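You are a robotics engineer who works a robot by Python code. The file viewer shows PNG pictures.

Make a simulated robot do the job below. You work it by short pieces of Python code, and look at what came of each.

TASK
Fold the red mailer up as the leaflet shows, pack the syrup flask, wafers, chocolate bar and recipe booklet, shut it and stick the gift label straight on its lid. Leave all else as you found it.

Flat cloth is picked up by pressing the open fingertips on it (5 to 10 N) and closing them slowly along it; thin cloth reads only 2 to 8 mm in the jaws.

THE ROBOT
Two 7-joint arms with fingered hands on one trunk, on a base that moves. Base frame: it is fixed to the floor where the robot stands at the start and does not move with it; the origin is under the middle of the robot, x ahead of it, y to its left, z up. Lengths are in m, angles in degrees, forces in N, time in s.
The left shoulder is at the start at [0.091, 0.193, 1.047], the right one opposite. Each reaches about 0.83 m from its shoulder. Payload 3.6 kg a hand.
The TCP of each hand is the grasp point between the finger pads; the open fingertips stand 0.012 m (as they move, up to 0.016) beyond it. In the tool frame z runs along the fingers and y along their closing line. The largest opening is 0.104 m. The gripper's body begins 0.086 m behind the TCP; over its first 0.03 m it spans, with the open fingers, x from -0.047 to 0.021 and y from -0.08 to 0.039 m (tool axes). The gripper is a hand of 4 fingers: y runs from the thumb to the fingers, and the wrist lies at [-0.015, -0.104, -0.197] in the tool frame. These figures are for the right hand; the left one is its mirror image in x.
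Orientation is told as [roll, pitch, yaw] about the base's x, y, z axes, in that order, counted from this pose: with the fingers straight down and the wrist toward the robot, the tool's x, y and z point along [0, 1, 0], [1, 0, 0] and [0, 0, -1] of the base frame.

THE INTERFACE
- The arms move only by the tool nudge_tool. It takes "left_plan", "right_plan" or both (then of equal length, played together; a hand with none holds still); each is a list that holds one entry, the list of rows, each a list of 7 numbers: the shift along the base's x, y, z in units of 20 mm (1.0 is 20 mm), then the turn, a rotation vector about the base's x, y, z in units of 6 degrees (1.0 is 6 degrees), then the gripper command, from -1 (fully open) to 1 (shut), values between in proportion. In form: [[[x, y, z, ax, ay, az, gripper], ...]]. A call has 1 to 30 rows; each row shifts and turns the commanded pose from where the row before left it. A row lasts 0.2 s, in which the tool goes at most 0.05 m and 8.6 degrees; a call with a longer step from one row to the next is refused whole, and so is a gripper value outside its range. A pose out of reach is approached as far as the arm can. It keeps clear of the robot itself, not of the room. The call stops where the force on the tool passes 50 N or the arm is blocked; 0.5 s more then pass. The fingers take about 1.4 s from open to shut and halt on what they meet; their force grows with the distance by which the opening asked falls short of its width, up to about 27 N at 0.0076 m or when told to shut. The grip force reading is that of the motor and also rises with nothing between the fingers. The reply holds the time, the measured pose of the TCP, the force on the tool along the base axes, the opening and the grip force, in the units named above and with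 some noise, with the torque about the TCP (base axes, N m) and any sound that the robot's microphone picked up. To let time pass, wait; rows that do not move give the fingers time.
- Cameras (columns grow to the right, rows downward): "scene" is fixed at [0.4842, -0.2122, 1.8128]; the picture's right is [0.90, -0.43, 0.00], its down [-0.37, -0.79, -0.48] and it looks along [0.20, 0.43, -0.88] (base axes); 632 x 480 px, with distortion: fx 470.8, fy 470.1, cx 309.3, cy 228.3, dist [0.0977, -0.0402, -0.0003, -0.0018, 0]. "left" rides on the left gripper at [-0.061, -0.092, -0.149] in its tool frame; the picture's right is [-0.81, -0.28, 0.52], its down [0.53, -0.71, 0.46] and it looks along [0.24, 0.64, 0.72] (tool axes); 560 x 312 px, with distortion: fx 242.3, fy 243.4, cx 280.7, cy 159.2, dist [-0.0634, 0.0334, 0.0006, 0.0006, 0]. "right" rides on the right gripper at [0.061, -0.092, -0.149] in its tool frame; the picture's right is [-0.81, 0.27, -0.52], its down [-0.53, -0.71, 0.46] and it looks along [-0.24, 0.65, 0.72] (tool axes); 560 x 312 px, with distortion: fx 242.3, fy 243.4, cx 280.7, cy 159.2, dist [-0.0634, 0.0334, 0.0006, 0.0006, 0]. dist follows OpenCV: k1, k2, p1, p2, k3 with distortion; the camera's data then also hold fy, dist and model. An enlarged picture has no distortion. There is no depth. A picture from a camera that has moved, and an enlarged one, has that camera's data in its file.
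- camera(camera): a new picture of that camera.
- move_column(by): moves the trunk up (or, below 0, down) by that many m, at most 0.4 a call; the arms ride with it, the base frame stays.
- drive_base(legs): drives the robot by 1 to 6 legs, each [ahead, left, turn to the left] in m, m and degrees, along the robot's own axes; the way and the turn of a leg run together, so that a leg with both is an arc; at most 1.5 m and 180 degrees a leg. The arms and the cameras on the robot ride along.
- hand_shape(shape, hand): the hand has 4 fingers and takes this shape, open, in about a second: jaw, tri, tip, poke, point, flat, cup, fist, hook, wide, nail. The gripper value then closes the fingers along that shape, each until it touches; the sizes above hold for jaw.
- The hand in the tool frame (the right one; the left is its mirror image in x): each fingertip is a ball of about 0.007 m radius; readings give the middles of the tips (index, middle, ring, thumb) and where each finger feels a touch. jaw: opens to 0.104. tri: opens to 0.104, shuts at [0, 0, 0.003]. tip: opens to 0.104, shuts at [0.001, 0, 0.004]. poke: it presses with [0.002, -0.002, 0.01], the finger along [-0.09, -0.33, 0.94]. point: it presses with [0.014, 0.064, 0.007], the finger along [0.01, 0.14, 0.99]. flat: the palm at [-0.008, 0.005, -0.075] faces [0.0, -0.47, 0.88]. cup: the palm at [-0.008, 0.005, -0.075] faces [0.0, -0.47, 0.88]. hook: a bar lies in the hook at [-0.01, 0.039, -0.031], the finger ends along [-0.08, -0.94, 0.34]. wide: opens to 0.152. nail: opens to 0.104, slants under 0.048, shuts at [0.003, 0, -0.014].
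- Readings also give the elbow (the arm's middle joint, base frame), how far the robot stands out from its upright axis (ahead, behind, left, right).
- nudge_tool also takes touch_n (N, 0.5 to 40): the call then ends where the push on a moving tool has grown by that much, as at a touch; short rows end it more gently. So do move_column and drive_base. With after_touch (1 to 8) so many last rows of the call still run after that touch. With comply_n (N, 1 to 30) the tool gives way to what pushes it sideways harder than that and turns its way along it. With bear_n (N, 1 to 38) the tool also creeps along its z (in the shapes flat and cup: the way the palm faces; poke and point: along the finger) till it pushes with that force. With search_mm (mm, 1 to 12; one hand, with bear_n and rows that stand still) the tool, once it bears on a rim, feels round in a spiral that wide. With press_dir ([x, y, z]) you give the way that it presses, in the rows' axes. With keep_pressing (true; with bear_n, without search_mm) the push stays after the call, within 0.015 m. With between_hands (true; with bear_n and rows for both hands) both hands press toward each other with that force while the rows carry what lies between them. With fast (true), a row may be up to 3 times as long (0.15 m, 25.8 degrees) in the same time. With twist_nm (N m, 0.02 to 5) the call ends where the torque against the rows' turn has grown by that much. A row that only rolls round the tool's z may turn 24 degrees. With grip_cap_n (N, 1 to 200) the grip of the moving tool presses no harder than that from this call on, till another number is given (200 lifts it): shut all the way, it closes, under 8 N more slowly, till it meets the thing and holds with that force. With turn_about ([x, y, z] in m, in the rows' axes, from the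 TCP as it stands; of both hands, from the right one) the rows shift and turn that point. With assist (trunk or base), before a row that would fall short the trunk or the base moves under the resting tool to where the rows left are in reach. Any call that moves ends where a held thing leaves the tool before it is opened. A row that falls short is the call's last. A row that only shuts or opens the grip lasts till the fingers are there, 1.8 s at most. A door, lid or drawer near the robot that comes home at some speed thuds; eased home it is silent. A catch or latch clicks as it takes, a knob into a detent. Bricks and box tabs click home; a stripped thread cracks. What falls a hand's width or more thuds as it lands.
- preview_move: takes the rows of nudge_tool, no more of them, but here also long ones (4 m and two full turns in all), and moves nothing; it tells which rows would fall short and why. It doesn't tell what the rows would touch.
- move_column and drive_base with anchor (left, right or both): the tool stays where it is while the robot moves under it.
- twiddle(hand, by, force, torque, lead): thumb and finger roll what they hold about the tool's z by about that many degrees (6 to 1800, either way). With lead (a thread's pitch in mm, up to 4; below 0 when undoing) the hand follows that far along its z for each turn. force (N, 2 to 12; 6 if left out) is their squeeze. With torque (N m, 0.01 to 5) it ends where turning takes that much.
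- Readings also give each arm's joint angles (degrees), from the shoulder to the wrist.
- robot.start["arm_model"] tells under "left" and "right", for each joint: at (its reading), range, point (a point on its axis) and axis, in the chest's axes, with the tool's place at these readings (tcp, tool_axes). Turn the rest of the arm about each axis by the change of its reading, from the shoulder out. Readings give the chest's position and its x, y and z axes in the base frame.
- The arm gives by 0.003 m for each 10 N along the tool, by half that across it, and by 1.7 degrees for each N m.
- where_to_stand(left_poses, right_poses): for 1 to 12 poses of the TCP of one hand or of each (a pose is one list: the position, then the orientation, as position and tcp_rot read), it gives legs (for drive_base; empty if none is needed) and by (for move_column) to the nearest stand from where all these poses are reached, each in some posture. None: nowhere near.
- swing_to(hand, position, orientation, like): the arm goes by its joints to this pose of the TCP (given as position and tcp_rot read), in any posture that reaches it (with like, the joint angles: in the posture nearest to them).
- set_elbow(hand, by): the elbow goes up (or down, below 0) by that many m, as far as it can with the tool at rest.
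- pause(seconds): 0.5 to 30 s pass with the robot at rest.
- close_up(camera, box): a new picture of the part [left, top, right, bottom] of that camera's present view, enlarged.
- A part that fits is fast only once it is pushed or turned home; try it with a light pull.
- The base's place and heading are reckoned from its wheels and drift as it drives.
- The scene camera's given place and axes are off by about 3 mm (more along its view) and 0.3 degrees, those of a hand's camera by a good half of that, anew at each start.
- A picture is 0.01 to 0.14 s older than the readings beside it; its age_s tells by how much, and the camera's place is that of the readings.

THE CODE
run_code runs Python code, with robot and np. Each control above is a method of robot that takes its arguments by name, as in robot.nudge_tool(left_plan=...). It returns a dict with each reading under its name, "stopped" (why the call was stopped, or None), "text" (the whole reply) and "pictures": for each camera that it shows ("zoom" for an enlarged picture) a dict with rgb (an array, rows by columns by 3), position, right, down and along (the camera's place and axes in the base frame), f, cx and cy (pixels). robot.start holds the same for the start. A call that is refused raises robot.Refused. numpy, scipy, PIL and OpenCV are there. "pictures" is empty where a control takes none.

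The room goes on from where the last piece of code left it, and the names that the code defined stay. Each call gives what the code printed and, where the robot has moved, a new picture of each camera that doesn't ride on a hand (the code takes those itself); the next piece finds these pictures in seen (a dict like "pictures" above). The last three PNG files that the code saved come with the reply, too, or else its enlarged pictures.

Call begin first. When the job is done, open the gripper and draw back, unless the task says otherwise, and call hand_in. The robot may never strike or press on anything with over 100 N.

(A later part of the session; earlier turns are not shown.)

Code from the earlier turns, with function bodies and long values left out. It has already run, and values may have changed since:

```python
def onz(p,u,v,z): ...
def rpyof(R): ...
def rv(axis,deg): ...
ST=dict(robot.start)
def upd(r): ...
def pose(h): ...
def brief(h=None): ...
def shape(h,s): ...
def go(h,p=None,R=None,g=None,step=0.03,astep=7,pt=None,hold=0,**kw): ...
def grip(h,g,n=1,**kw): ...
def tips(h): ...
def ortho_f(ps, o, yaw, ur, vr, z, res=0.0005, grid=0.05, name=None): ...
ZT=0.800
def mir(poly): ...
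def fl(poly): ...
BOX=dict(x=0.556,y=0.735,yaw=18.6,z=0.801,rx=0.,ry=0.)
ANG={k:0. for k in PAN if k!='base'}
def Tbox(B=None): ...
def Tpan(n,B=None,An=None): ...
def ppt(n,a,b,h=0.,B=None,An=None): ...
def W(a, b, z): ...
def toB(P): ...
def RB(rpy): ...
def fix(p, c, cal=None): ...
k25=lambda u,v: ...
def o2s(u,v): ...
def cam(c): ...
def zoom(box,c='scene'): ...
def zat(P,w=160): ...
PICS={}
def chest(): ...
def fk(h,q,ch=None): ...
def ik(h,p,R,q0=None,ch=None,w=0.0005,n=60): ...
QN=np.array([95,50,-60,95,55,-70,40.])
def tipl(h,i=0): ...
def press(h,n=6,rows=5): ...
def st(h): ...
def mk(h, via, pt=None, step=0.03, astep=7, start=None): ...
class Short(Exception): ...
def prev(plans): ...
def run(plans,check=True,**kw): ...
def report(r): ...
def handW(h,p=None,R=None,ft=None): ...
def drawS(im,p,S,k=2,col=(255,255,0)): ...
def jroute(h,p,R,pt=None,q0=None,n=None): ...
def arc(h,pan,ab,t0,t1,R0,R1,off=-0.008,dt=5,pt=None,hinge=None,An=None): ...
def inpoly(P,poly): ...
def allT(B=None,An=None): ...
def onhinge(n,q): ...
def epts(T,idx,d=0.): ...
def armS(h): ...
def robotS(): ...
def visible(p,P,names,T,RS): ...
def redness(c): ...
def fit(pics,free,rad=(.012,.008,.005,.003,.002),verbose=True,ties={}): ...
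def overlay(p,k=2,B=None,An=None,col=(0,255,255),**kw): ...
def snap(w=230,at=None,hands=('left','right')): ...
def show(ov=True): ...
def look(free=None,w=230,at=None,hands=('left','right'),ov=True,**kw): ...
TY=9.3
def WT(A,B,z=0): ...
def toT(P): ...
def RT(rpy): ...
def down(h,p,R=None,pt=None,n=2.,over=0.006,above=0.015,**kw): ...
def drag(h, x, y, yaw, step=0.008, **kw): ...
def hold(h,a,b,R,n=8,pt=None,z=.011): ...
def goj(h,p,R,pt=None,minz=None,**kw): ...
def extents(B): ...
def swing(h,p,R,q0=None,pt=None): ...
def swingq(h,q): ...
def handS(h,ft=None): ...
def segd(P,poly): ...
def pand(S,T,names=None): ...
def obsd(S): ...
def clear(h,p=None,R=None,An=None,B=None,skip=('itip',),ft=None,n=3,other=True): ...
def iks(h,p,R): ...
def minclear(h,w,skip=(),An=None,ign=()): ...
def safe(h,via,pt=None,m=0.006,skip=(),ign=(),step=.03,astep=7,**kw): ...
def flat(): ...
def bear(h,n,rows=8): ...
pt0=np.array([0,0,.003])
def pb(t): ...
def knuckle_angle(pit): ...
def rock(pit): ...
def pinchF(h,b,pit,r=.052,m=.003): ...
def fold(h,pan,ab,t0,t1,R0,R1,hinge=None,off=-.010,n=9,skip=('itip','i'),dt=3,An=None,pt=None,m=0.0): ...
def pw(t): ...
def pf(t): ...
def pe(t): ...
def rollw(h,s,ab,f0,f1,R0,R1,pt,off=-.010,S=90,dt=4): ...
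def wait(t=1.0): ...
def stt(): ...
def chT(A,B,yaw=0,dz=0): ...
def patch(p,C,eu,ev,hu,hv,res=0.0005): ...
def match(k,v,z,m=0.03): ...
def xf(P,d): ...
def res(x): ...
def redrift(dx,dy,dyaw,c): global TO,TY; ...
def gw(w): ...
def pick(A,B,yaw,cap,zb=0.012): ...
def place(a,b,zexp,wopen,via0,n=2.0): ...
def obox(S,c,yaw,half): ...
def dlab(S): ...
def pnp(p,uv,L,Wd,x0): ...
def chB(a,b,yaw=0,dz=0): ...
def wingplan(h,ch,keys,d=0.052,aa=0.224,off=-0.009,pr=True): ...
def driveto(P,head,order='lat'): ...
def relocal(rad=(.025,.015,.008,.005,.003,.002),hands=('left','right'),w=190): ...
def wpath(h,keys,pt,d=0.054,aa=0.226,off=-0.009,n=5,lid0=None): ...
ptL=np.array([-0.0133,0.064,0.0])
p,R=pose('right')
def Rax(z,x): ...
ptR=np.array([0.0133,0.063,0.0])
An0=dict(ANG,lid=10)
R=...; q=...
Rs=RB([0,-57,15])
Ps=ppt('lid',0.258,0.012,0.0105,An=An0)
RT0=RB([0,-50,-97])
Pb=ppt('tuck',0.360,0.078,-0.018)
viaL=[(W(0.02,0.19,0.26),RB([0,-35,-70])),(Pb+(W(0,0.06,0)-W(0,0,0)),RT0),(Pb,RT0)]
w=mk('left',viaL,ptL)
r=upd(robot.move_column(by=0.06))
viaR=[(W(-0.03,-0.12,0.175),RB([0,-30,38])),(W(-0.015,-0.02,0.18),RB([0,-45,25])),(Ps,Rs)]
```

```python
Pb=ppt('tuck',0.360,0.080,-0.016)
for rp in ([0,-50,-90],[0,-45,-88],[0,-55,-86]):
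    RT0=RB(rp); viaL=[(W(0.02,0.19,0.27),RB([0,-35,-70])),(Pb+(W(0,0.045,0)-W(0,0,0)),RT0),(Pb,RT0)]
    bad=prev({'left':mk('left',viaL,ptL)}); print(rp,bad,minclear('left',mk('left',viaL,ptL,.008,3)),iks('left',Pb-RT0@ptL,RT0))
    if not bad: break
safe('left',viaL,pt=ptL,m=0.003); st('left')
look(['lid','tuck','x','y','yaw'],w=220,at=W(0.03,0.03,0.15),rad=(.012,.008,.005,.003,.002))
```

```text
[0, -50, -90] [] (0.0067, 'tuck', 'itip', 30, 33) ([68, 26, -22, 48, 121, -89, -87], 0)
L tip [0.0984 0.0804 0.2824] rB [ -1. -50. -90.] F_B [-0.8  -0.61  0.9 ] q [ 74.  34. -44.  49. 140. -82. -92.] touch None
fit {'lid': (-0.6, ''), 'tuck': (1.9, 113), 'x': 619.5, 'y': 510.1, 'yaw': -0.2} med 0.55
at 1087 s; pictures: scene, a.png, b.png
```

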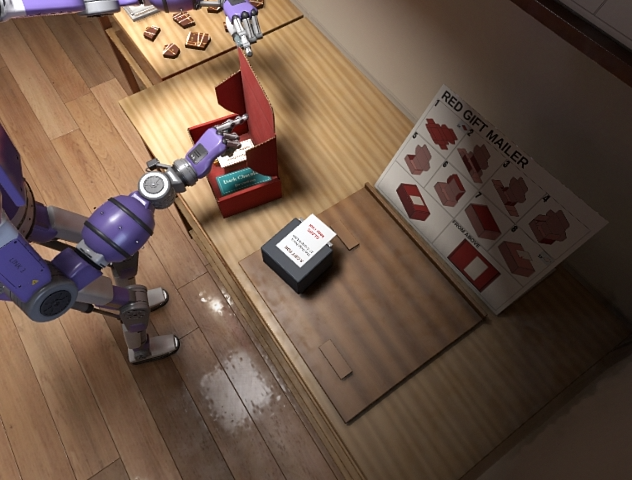

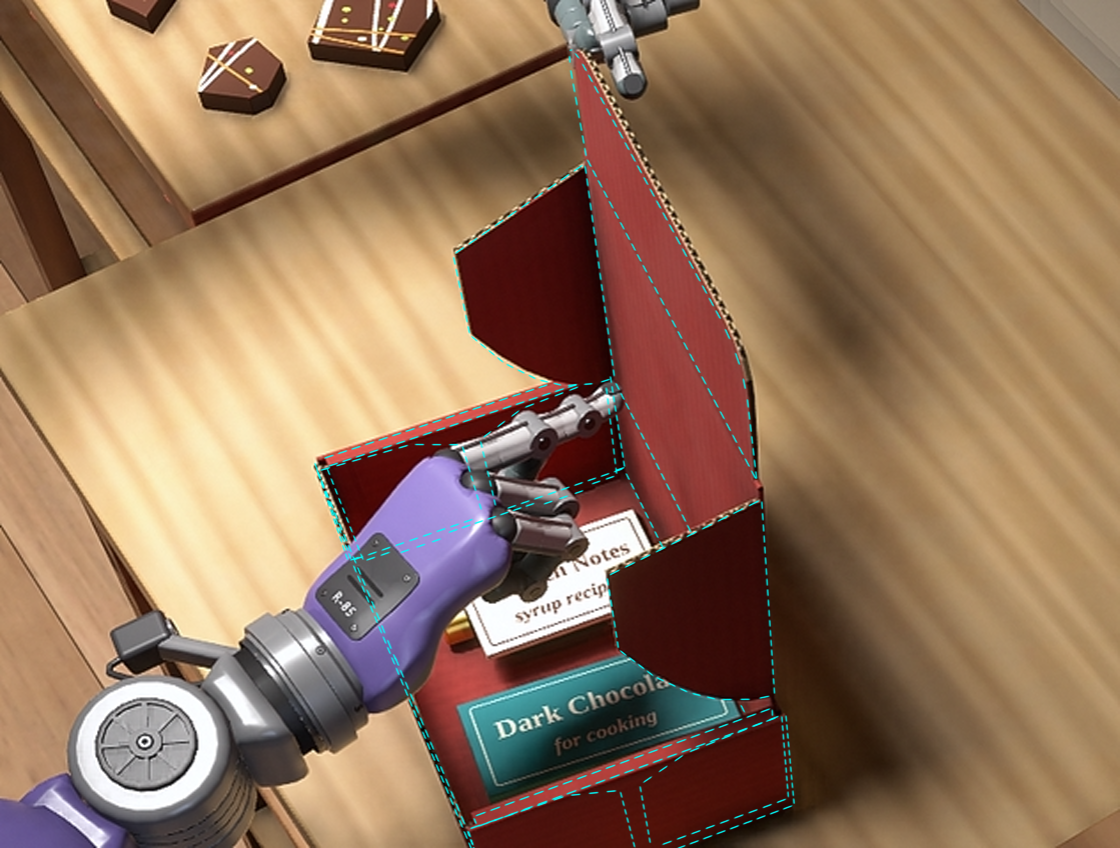

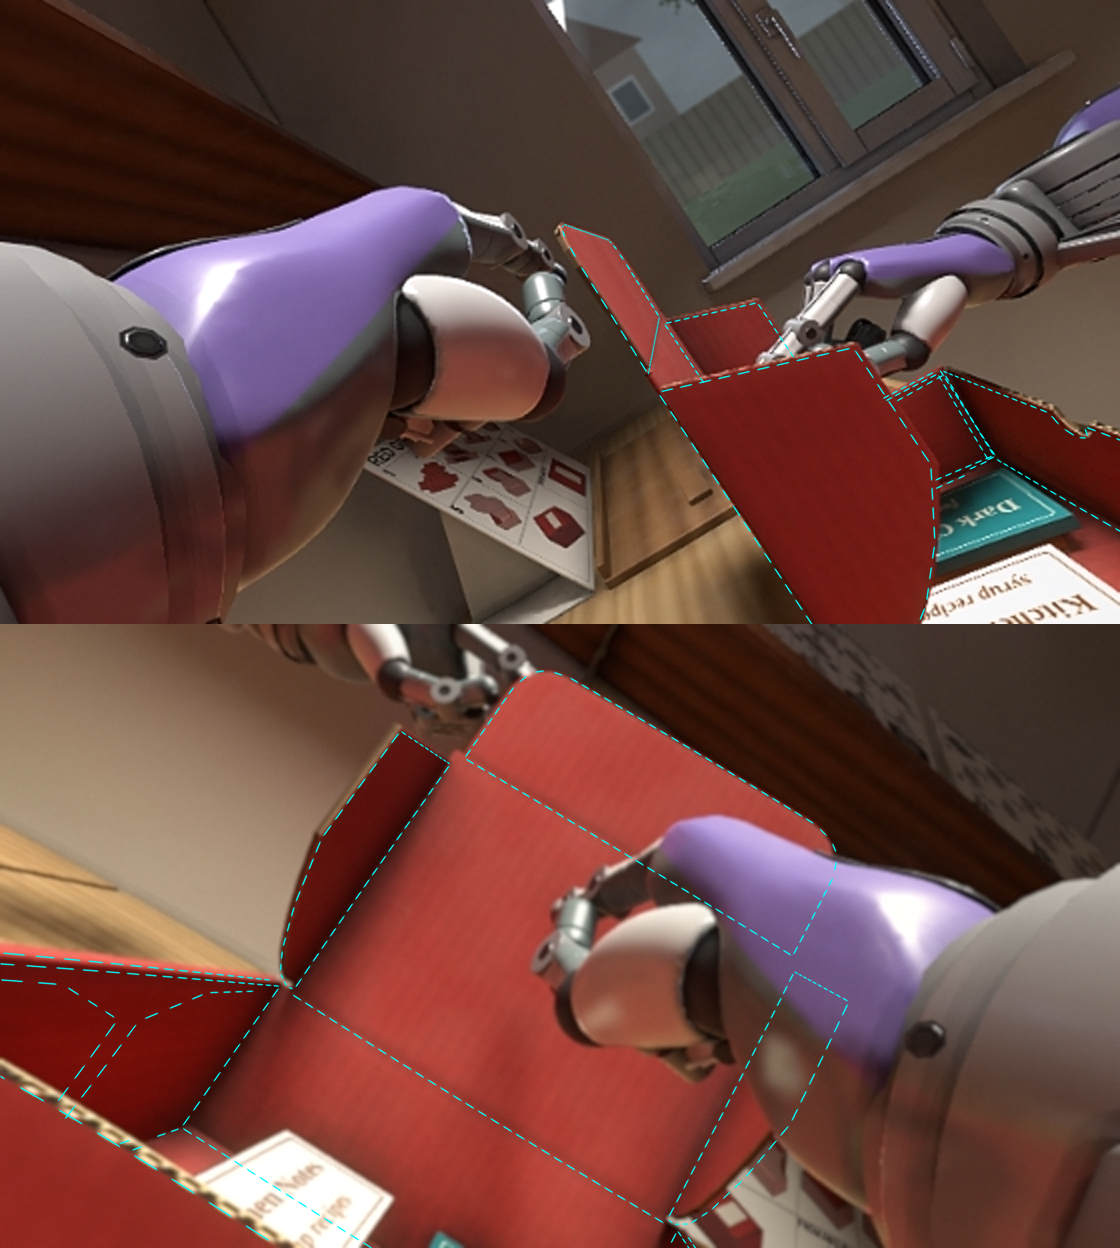

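```python
def tpath(h,keys,pt,s=0.057,bb=0.078,off=-0.011,n=5,pan='tuck'):
    w=[]; cl=[]
    for (t0,l0,r0),(t1,l1,r1) in zip(keys[:-1],keys[1:]):
        m=max(1,int(np.ceil(max(abs(t1-t0),abs(l1-l0)*2.2)/n)))
        for i in range(1 if w else 0,m+1):
            u=i/m; An=dict(ANG,tuck=t0+(t1-t0)*u,lid=l0+(l1-l0)*u); R=RB(np.array(r0)+(np.array(r1)-np.array(r0))*u)
            P=ppt(pan,0.304+s,bb,off,An=An); w.append((P-R@pt,R,None)); cl.append(minclear(h,[w[-1]],('itip','i'),An=An))
    print('clear',min(cl)); return w
w=tpath('left',[(0,-1,[0,-50,-90]),(3,10,[0,-48,-88]),(35,12,[0,-42,-80]),(70,12,[0,-35,-72])],ptL)
r=run({'left':w},touch_n=6); st('left'); st('right')
ANG.update(tuck=68,lid=12)
look(['lid','tuck','B','x','y','yaw'],w=220,at=W(0.03,0.03,0.15),rad=(.02,.012,.008,.005,.003,.002))
T=Tpan('tuck'); tp=tips('left')[0]; print(np.linalg.inv(T)@np.r_[tp,1])
```

```text
clear (0.0091, 'tuck', 'ttip', 0, 1)
L tip [-0.0092  0.0815  0.2476] rB [ -0. -36. -72.] F_B [ 1.3 -0.6  3.3] q [ 49.  67. -45. 110. 133. -34. -72.] touch [[-0.0178, 0.0622, 0.0022], None, None, None]
R tip [0.0489 0.0105 0.1804] rB [ -0. -57.  15.] F_B [-2.2  -0.61 -1.2 ] q [ 10.  11. -29. 109. -73. -12.  78.] touch [[0.0188, 0.0664, 0.0061], None, None, None]
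fit {'lid': (1.2, ''), 'tuck': (55.7, 30), 'B': (100.7, 3), 'x': 623.1, 'y': 506.6, 'yaw': 7.1} med 0.42
[ 0.3432  0.086  -0.0092  1.    ]
at 1092 s; pictures: scene, a.png, b.png
```

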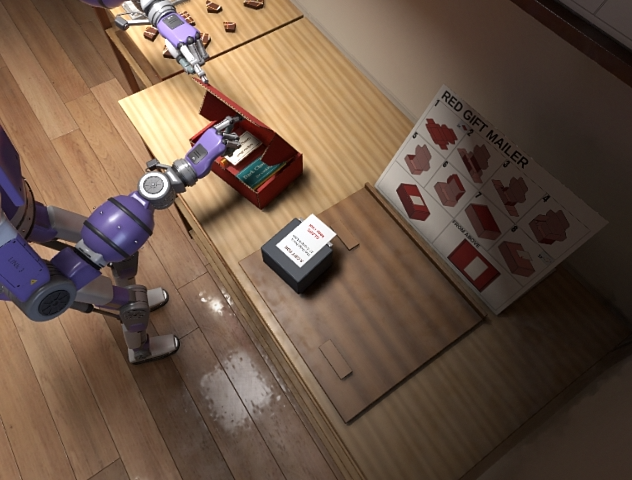

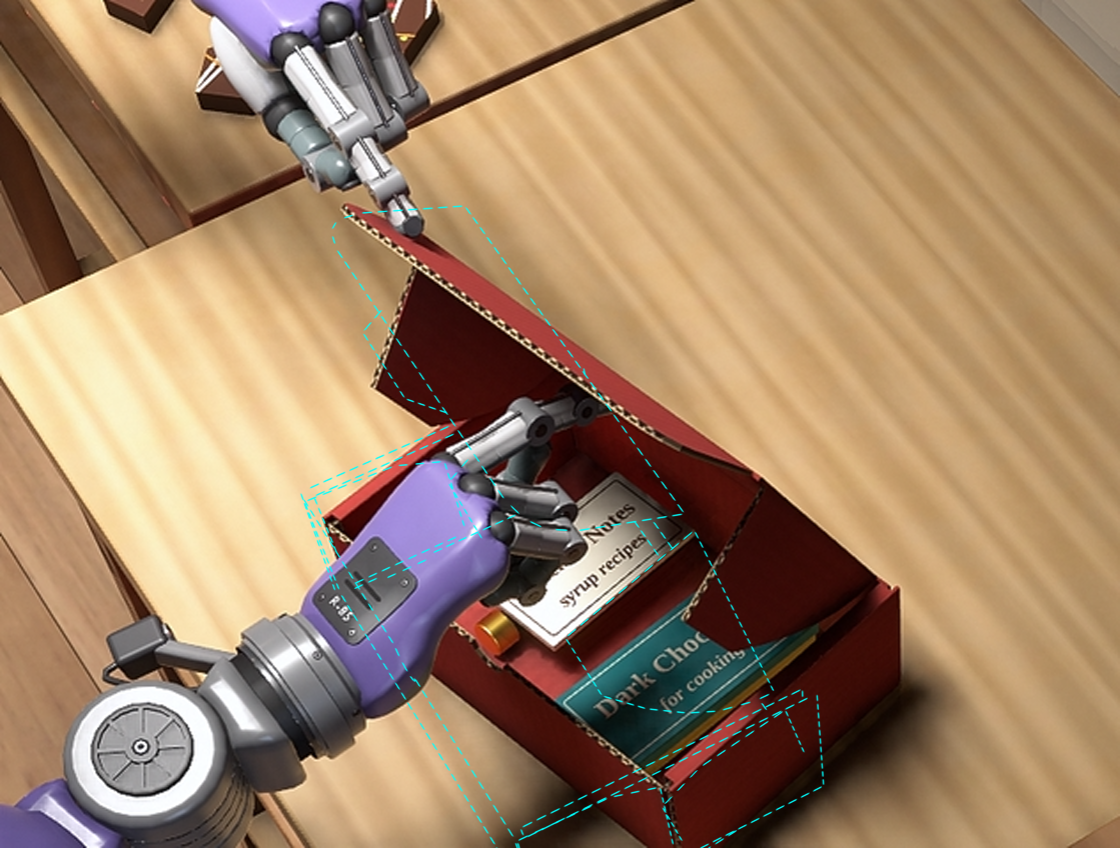

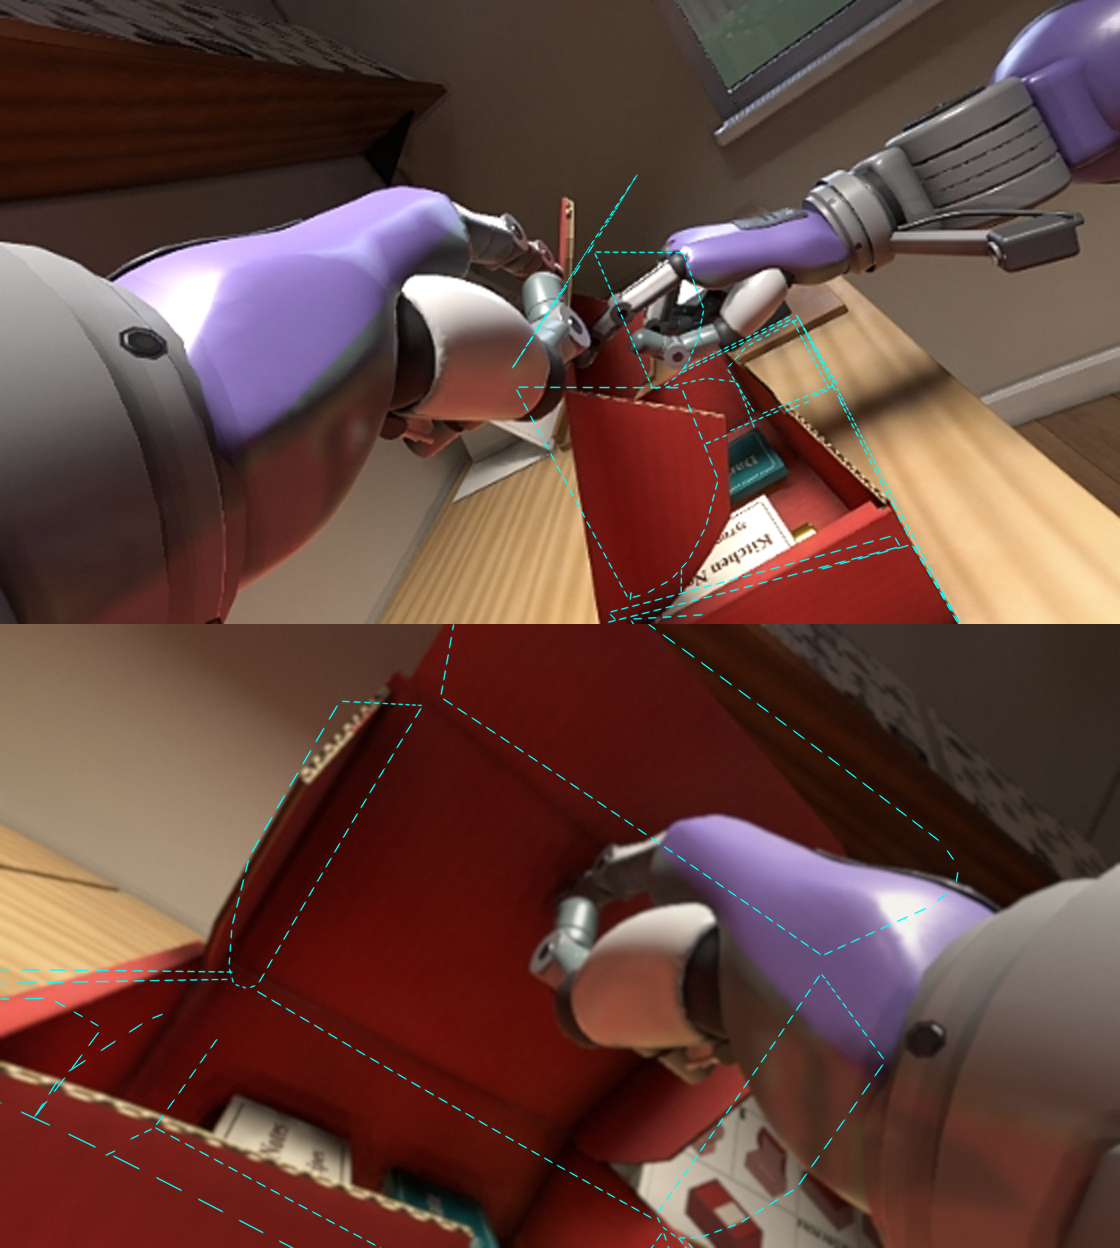

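```python
s=PICS['scene']
FR=onz(s,667/1.77,790/1.77,ZT+0.079); BR=onz(s,898/1.77,587/1.77,ZT+0.079); FL=onz(s,326/1.77,517/1.77,ZT+0.079)
c=(BR+FL)/2; d=FL-FR; yaw=np.degrees(np.arctan2(d[1],d[0]))-90; print(c,yaw)
BOX.update(x=c[0],y=c[1],yaw=yaw); ANG.update(B=88,lid=20,tuck=35)
fit(list(PICS.values()),['lid','tuck','B','x','y','yaw'],rad=(.02,.012,.008,.005,.003,.002)); show()
for h,pn in (('left','tuck'),('right','lid')): print(np.linalg.inv(Tpan(pn))@np.r_[tips(h)[0],1])
print(toT([BOX['x'],BOX['y'],0.8]),BOX['yaw']-TY, clear('right'),clear('left'))
```

```text
[0.657  0.5171 0.879 ] 23.568960325904072
fit {'lid': (27.0, ''), 'tuck': (12.1, 84), 'B': (90.2, 43), 'x': 654.9, 'y': 517.5, 'yaw': 24.1} med 0.51
[ 0.3426  0.0858 -0.0089  1.    ]
[ 0.2731 -0.0028  0.0091  1.    ]
[ 0.1922 -0.1159  0.    ] 14.160566914670838 lid/i:18 tuck/i:20 F/th:45 tuck/i:14 lid/m:27 WL/m:31
at 1092 s; pictures: a.png, b.png
```

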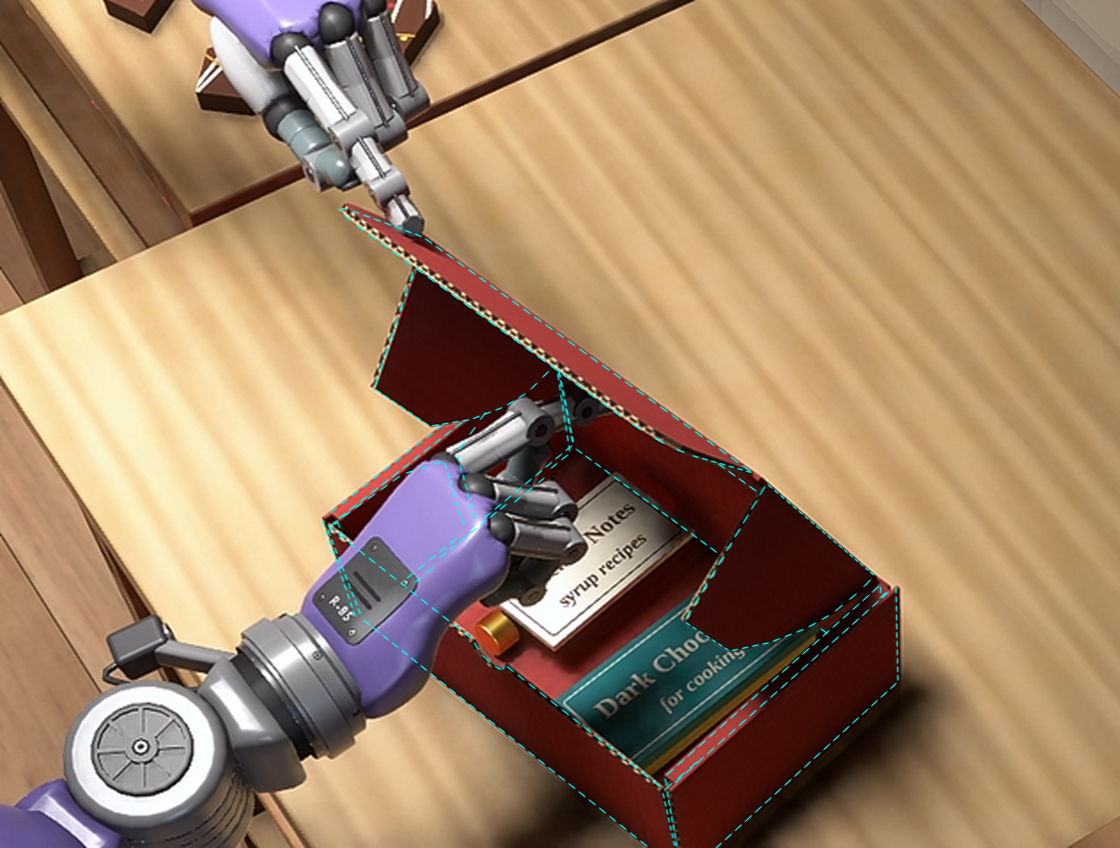

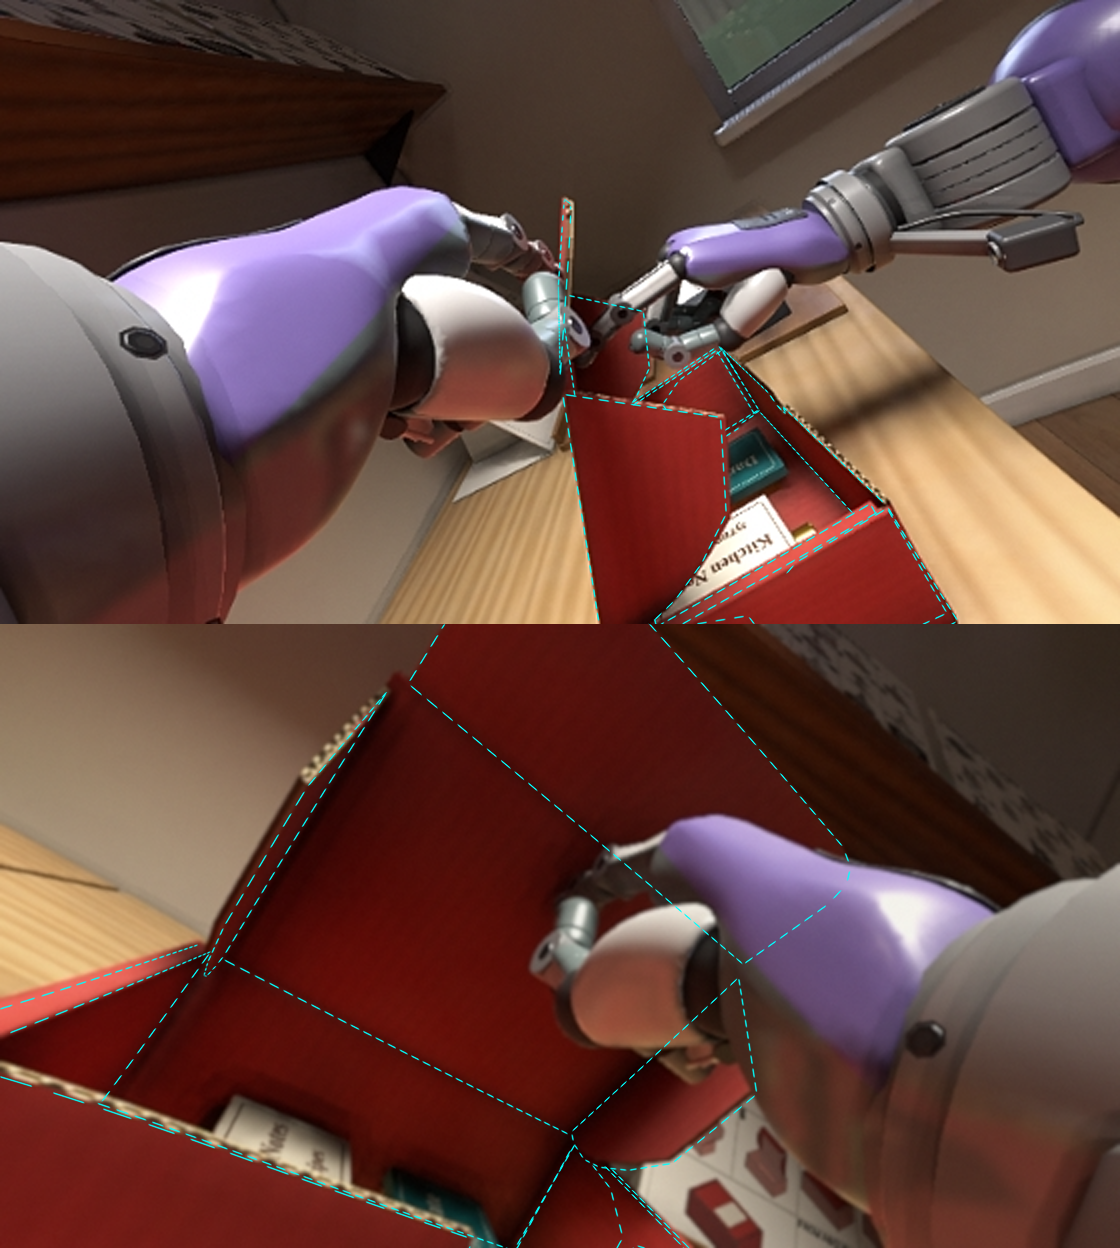

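```python
Rl=pose('left')[1]; w=[]
for l,t in [(24,10),(18,6),(12,3),(6,0)]:
    P=ppt('tuck',0.345,0.088,-0.013,An=dict(ANG,lid=l,tuck=t)); w.append((P-Rl@ptL,Rl,None))
print(prev({'left':w}))
run({'left':w}); st('left'); st('right')
p,R=pose('left'); go('left',p+(W(0.0,0.06,0.02)-W(0,0,0)),R,step=0.015)
ANG.update(lid=14,tuck=8)
look(['lid','tuck','B','x','y','yaw'],w=220,at=W(0.03,0.0,0.13),rad=(.02,.012,.008,.005,.003,.002))
```

```text
[]
L tip [0.0668 0.0889 0.2687] rB [  0. -35. -97.] F_B [ 0.02 -0.45 -0.5 ] q [ 59.  60. -43.  93. 132. -49. -72.] touch None
R tip [ 0.0125 -0.0021  0.1816] rB [ -0. -57.  -9.] F_B [ 0.75  0.21 -0.5 ] q [ 11.  11. -29. 109. -73. -13.  78.] touch None
fit {'lid': (10.0, ''), 'tuck': (24.0, 52), 'B': (89.3, 40), 'x': 655.0, 'y': 517.8, 'yaw': 24.1} med 0.48
at 1095 s; pictures: scene, a.png, b.png
```

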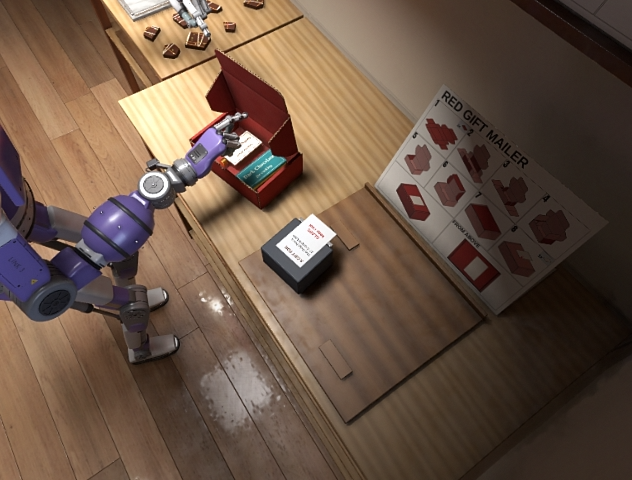

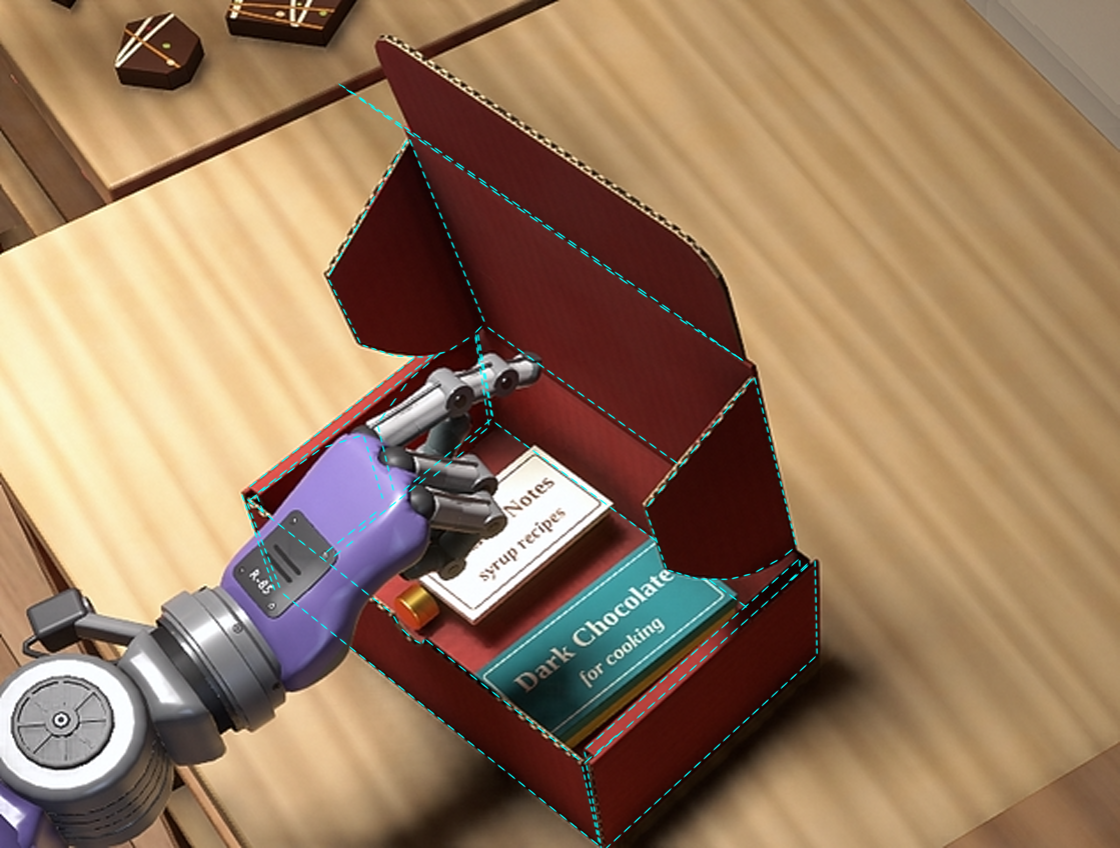

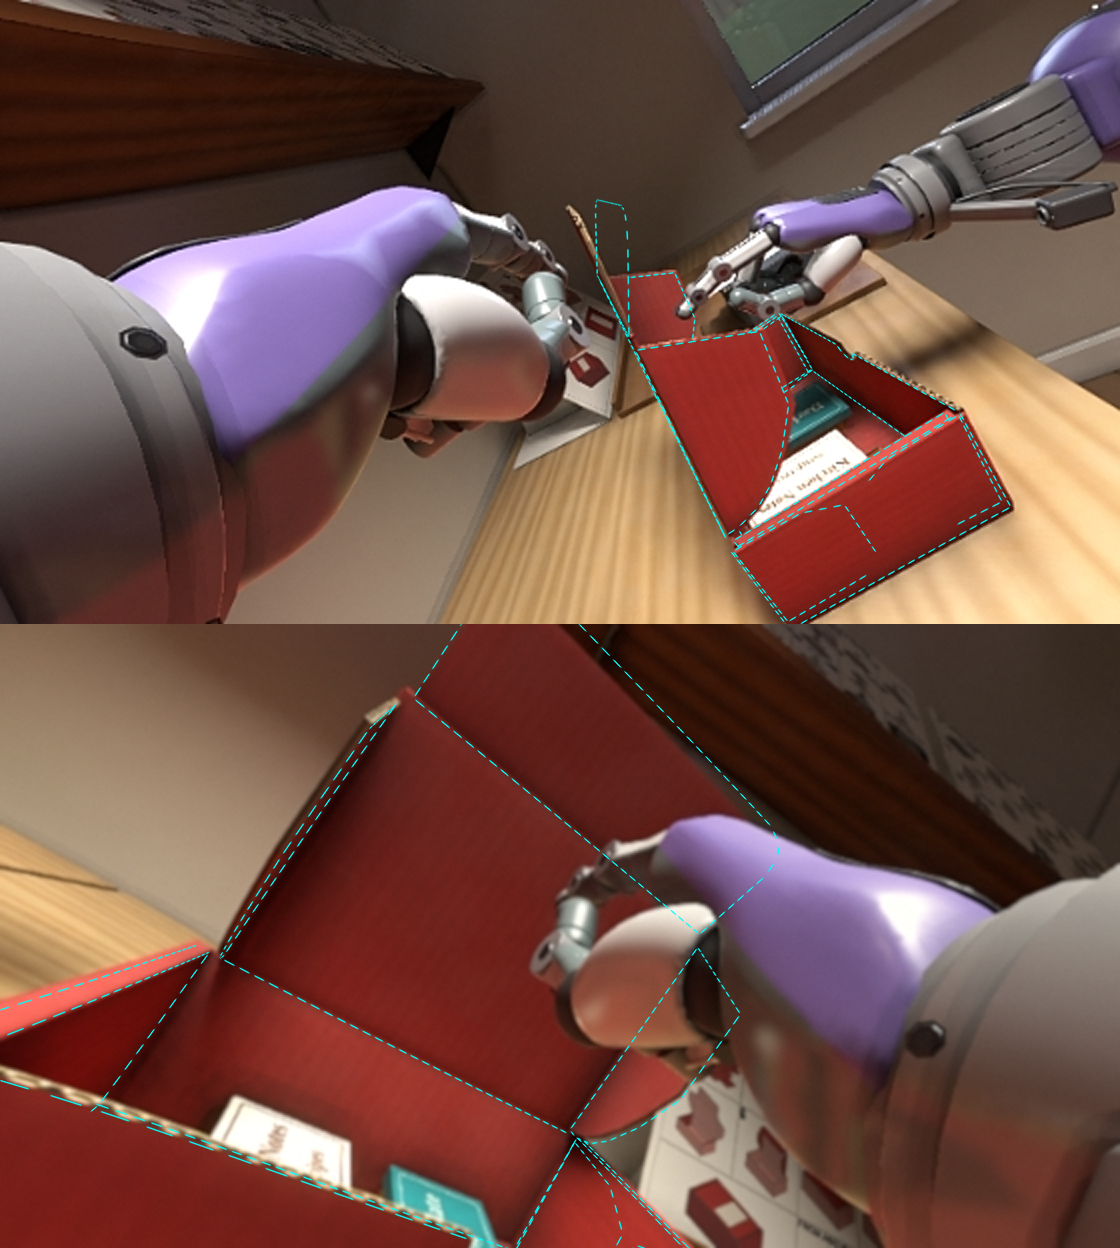

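```python
ANG.update(tuck=2); fit(list(PICS.values()),['lid','tuck'],rad=(.008,.005,.003,.002))
ftj=lambda h,w:np.array([[0.006,w/2+.007,0.004],[-0.011,w/2+.007,0.004],[-0.027,w/2+.008,0],[0,-w/2-.008,0.003]])*[1 if h=='right' else -1,1,1]
ftt=lambda h,w:np.array([[0.009,w/2+.007,0.004],[-0.009,w/2+.007,0.004],[-0.025,-0.007,-0.055],[0,-w/2-.008,0.003]])*[1 if h=='right' else -1,1,1]
RH=RB([0,0,0])@np.eye(3); RH=rv(W(0,1,0)-W(0,0,0),-20)@RB([0,-8,-90]); PH=W(-0.045,0.115,0.058)
OL=handW('left',PH,RH,ftt('left',0.008)); print(iks('left',PH,RH),ik('left',PH,RH,QN)[0].round())
for l in (0,10,20): print(l,clear('left',PH,RH,An=dict(ANG,lid=l),ft=ftt('left',0.008),skip=('itip','mtip','ttip'),other=False,n=4))
KE=[(10,2,-25),(10,25,-48),(6,50,-62),(2,80,-74),(0,108,-84)]
q=np.array(ST['right_joint angles'])
for l,t,pit in KE:
    An=dict(ANG,lid=l,tuck=t);R=RB([0,pit,0]);P=ppt('tuck',0.304+0.055,-0.015,0,An=An)-R@pt0
    q,e,a_,pts=ik('right',P,R,q);print(l,t,pit,toB(P).round(3),q.round(),round(e*1000),toB(pts[3]).round(2),clear('right',P,R,An=An,ft=ftj('right',0.002),skip=('itip','mtip','rtip','ttip'),other=OL,n=4))
```

```text
fit {'lid': (10.1, ''), 'tuck': (2.2, 79)} med 0.5
([41, 53, -58, 123, 26, -42, -1], 0) [ 58.  56. -78. 123.  19. -37.  15.]
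0 F/i:6 IL/i:13 TL/i:14 SL/th:15
10 F/i:6 IL/i:13 TL/i:14 SL/th:15
20 WL/palm:5 F/i:6 IL/i:13 TL/i:14
10 2 -25 [ 0.041 -0.015  0.283] [ 70.  26. -51. 116.  24. -71.  39.] 0 [-0.34 -0.19  0.29] tuck/i:13 lid/m:72 WR/r:103 WL/th:136
10 25 -48 [ 0.02  -0.015  0.274] [ 49.  32. -48. 125.  -7. -46.  48.] 0 [-0.43 -0.17  0.23] tuck/i:13 lid/m:72 WR/r:103 WL/th:129
6 50 -62 [ 0.016 -0.015  0.261] [ 33.  26. -39. 120. -32. -24.  57.] 0 [-0.47 -0.12  0.18] tuck/i:15 lid/m:70 WR/r:99 WL/th:117
2 80 -74 [ 0.017 -0.015  0.238] [ 17.   3. -19. 108. -51.  10.  57.] 0 [-0.48  0.01  0.14] tuck/th:15 lid/m:65 hand/cam:77 WR/r:82
0 108 -84 [ 0.024 -0.015  0.213] [ 18.  -3. -14.  93. -26.  31.  28.] 0 [-0.46  0.04  0.14] tuck/th:12 hand/cam:50 lid/m:58 F/cam:60
at 1095 s; pictures: none, as the robot has not moved
```

```python
safe('left',[(W(0.03,0.20,0.27),RB([0,-30,-75])),(W(-0.04,0.22,0.19),RB([0,-15,-55]))],pt=ptL,m=0.006)
safe('right',[(W(-0.03,-0.02,0.20),RB([0,-45,0])),(W(-0.04,-0.17,0.21),RB([0,-25,20]))],pt=ptR,m=0.01); st('right'); st('left')
rp=np.array(ST['robot x, y, heading']); P=W(-0.50,-0.0,0); t=BOX['yaw']-rp[2]
d=rv([0,0,1],-rp[2])@np.array([P[0]-rp[0],P[1]-rp[1],0]); print(d,t)
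r=upd(robot.drive_base(legs=[[float(d[0]),float(d[1]),0],[0,0,float(t)]],anchor='both')); report(r)
rp=np.array(ST['robot x, y, heading']); print(toB([rp[0],rp[1],0]),rp[2]-BOX['yaw'],toT([rp[0],rp[1],0])); st('right'); st('left')
```

```text
Traceback (most recent call last):
  File "code170", line 2, in <module>
    safe('left',[(W(0.03,0.20,0.27),RB([0,-30,-75])),(W(-0.04,0.22,0.19),RB([0,-15,-55]))],pt=ptL,m=0.006)
    ~~~~^^^^^^^^^^^^^^^^^^^^^^^^^^^^^^^^^^^^^^^^^^^^^^^^^^^^^^^^^^^^^^^^^^^^^^^^^^^^^^^^^^^^^^^^^^^^^^^^^^
  File "code38", line 13, in safe
    return run({h:mk(h,via,pt,step,astep)},**kw)
  File "code17", line 11, in run
    if bad: raise Short('preview: '+' | '.join(bad))
            ^^^^^^^^^^^^^^^^^^^^^^^^^^^^^^^^^^^^^^^^
Short: preview: left hand would fall short: row 8 (row 8: joint 4 at its end (1 is at the shoulder); short by 0.027 m and 6.0 degrees; the last pose is in reach with the trunk moved by 0.05 m; with assist the robot looks for a place from which the rows are in reach)
at 1095 s; pictures: scene
```

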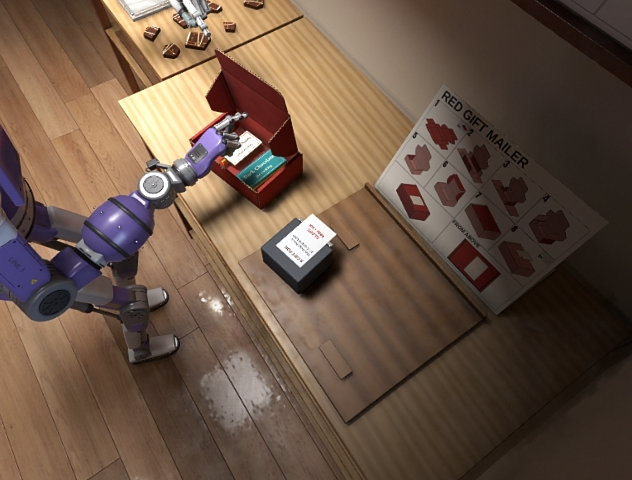

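```python
safe('left',[(W(0.03,0.20,0.26),RB([0,-30,-75])),(W(0.01,0.21,0.19),RB([0,-20,-70]))],pt=ptL,m=0.006)
safe('right',[(W(-0.03,-0.02,0.20),RB([0,-45,0])),(W(-0.04,-0.17,0.21),RB([0,-25,20]))],pt=ptR,m=0.01); st('right'); st('left')
rp=np.array(ST['robot x, y, heading']); P=W(-0.50,-0.0,0); t=BOX['yaw']-rp[2]
d=rv([0,0,1],-rp[2])@np.array([P[0]-rp[0],P[1]-rp[1],0]); print(d,t)
r=upd(robot.drive_base(legs=[[float(d[0]),float(d[1]),0],[0,0,float(t)]],anchor='both')); report(r)
rp=np.array(ST['robot x, y, heading']); print(toB([rp[0],rp[1],0]),rp[2]-BOX['yaw'],toT([rp[0],rp[1],0])); st('right'); st('left')
```

```text
R tip [-0.0395 -0.1717  0.212 ] rB [ -0. -25.  20.] F_B [ 0.7  -0.64 -0.4 ] q [ 126.   65. -140.  104.   31.   12.   52.] touch None
L tip [0.0095 0.2114 0.1883] rB [ -0. -20. -70.] F_B [-0.54 -0.96  0.  ] q [ 45.  97. -61. 128. 128.  -4. -58.] touch None
[ 0.0551 -0.2197  0.    ] 28.008436263231868
[-0.4941  0.0035 -0.8   ] 0.19156373676813132 [-0.2875 -0.2333 -0.8   ]
R tip [-0.036  -0.1655  0.2104] rB [ -0. -25.  20.] F_B [ 0.81 -0.14 -0.3 ] q [ 70.  83. -86. 140.  -7. -40.  84.] touch None
L tip [0.0132 0.2188 0.1892] rB [ -1. -20. -70.] F_B [-0.45 -0.02 -0.9 ] q [  96.   66. -100.   77.  154.  -52.  -92.] touch None
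at 1109 s; pictures: scene
```

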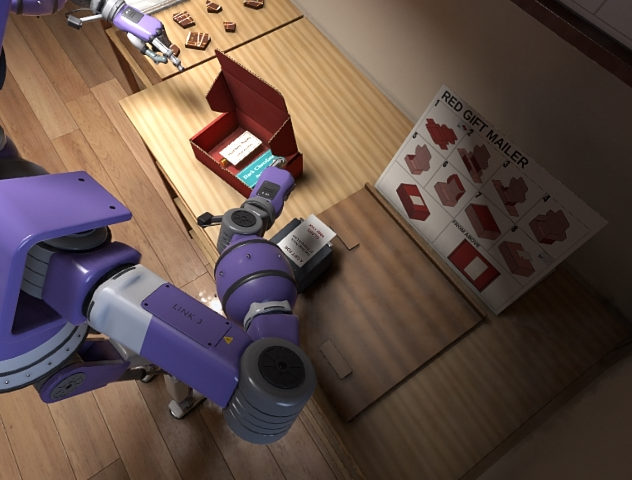

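```python
shape('left','tri'); grip('left',0.4,1); shape('right','jaw'); grip('right',0.45,1)
safe('right',[(W(-0.04,-0.26,0.2),RB([0,-20,35]))],m=0.01)
safe('left',[(W(-0.04,0.24,0.17),RB([0,-10,-45]))],m=0.01); wait(0.5); st('left'); st('right')
Bs,Bh=relocal(); BOX.update(Bh); show(); BOX.update(Bs)
```

```text
L tip [-0.0298  0.2165  0.1703] rB [  0. -10. -45.] F_B [-0.22 -0.01 -0.1 ] q [ 114.   76. -118.  113.   95.  -22.  -16.] touch None
R tip [-0.0285 -0.2424  0.2042] rB [  0. -20.  35.] F_B [0.14 0.81 0.3 ] q [ 86.  86. -88. 119.  79. -16.  -1.] touch None
fit {'x': 655.6, 'y': 516.6, 'yaw': 24.0} med 0.37
fit {'x': 652.5, 'y': 526.5, 'yaw': 24.1} med 0.38
fit {'x': 652.3, 'y': 527.6, 'yaw': 24.1} med 0.39
fit {'x': 652.2, 'y': 526.7, 'yaw': 24.1} med 0.39
at 1119 s; pictures: scene, a.png, b.png
```

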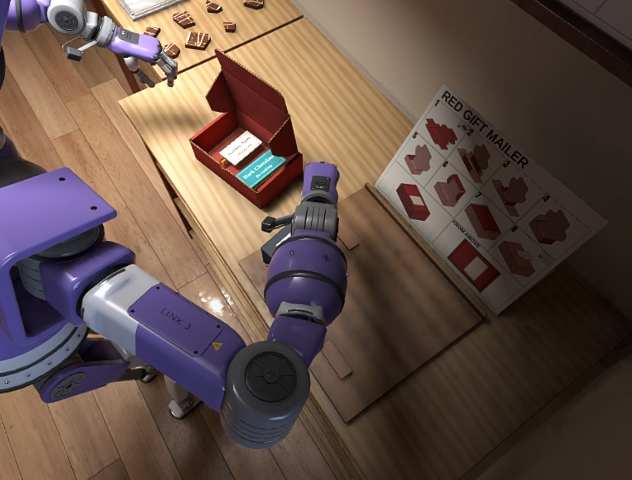

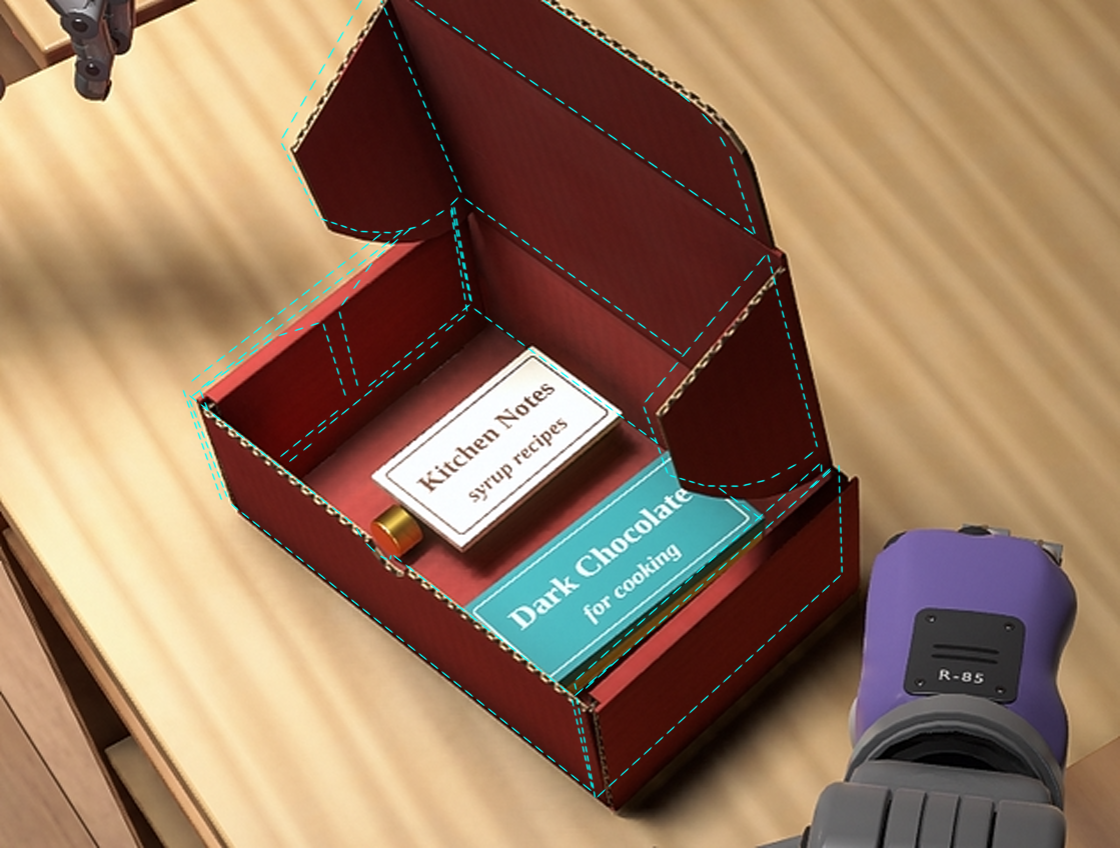

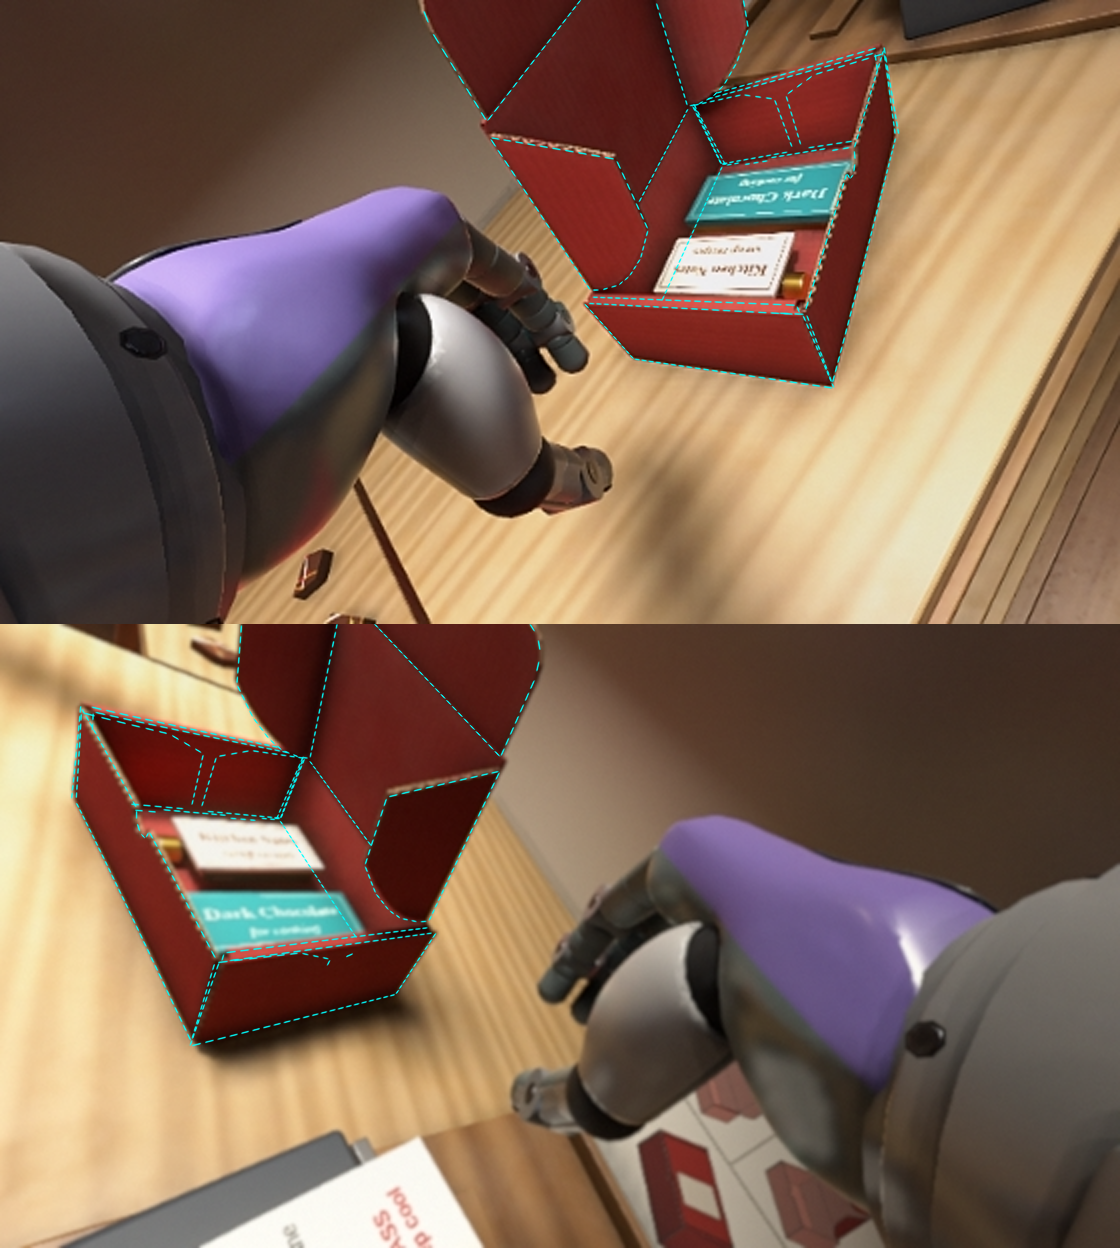

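```python
redrift(Bh['x']-Bs['x'],Bh['y']-Bs['y'],0.1,[Bs['x'],Bs['y']])
bdir=lambda:(W(0,1,0)-W(0,0,0)); adir=lambda:(W(1,0,0)-W(0,0,0))
RH=rv(bdir(),-18)@RB([0,-5,-90]); PH=W(-0.042,0.115,0.058)
safe('left',[(PH-RH[:,2]*0.06,RH)],m=0.008)
r=safe('left',[(PH,RH)],m=0.001,step=0.006,touch_n=3)
grip('left',0.7,1); r=grip('left',1.0,2,grip_cap_n=24); brief('left'); print(r.get('left_touch'))
go('left',pose('left')[0]-[0,0,0.0035],RH); wait(0.5); st('left')
def tk(l,t,pit,s=0.055,bb=-0.01,yw=0):
    An=dict(ANG,lid=l,tuck=t);R=RB([0,pit,yw]);return ppt('tuck',0.304+s,bb,0,An=An)-R@pt0,R
P0,R0=tk(ANG['lid']+ANG['B']-ANG['B'],ANG['tuck'],-22); ud=ppt('tuck',1.304,0,0)-ppt('tuck',0.304,0,0)
viaR=[(W(-0.03,-0.2,0.30),RB([0,-25,25])),(W(0.0,-0.08,0.335),RB([0,-25,10])),(P0+ud*0.042,R0)]
w=mk('right',viaR)+mk('right',[(P0,R0)],start=viaR[-1])+mk('right',[tk(*k) for k in KE[1:]],start=(P0,R0))
print(len(w),prev({'right':w}),minclear('right',mk('right',viaR,None,.008,3)))
```

```text
L p [0.5669, 0.6159, 0.8558] r [18.1, -4.8, -67.7] F [0.4, 0.3, -0.8] T [-0.04, 0.02, 0.04] w 0.0032 gf 23.5 q [92.8, 52.6, -110.1, 99.5, 111.9, -20.6, -75.8]
[[-0.0092, 0.0056, 0.003], [0.0074, 0.0049, 0.0035], None, [-0.0013, -0.0052, 0.0033]]
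L tip [-0.0504  0.1063  0.0483] rB [ 18.  -5. -91.] F_B [0.21 0.23 5.7 ] q [  93.   52. -110.  100.  111.  -20.  -75.] touch [[-0.0074, 0.0039, 0.0035], [0.0077, 0.0046, 0.0024], None, [0.0003, -0.0054, 0.0025]]
26 [] (0.0213, 'tuck', 'ttip', 42, 43)
at 1127 s; pictures: scene
```

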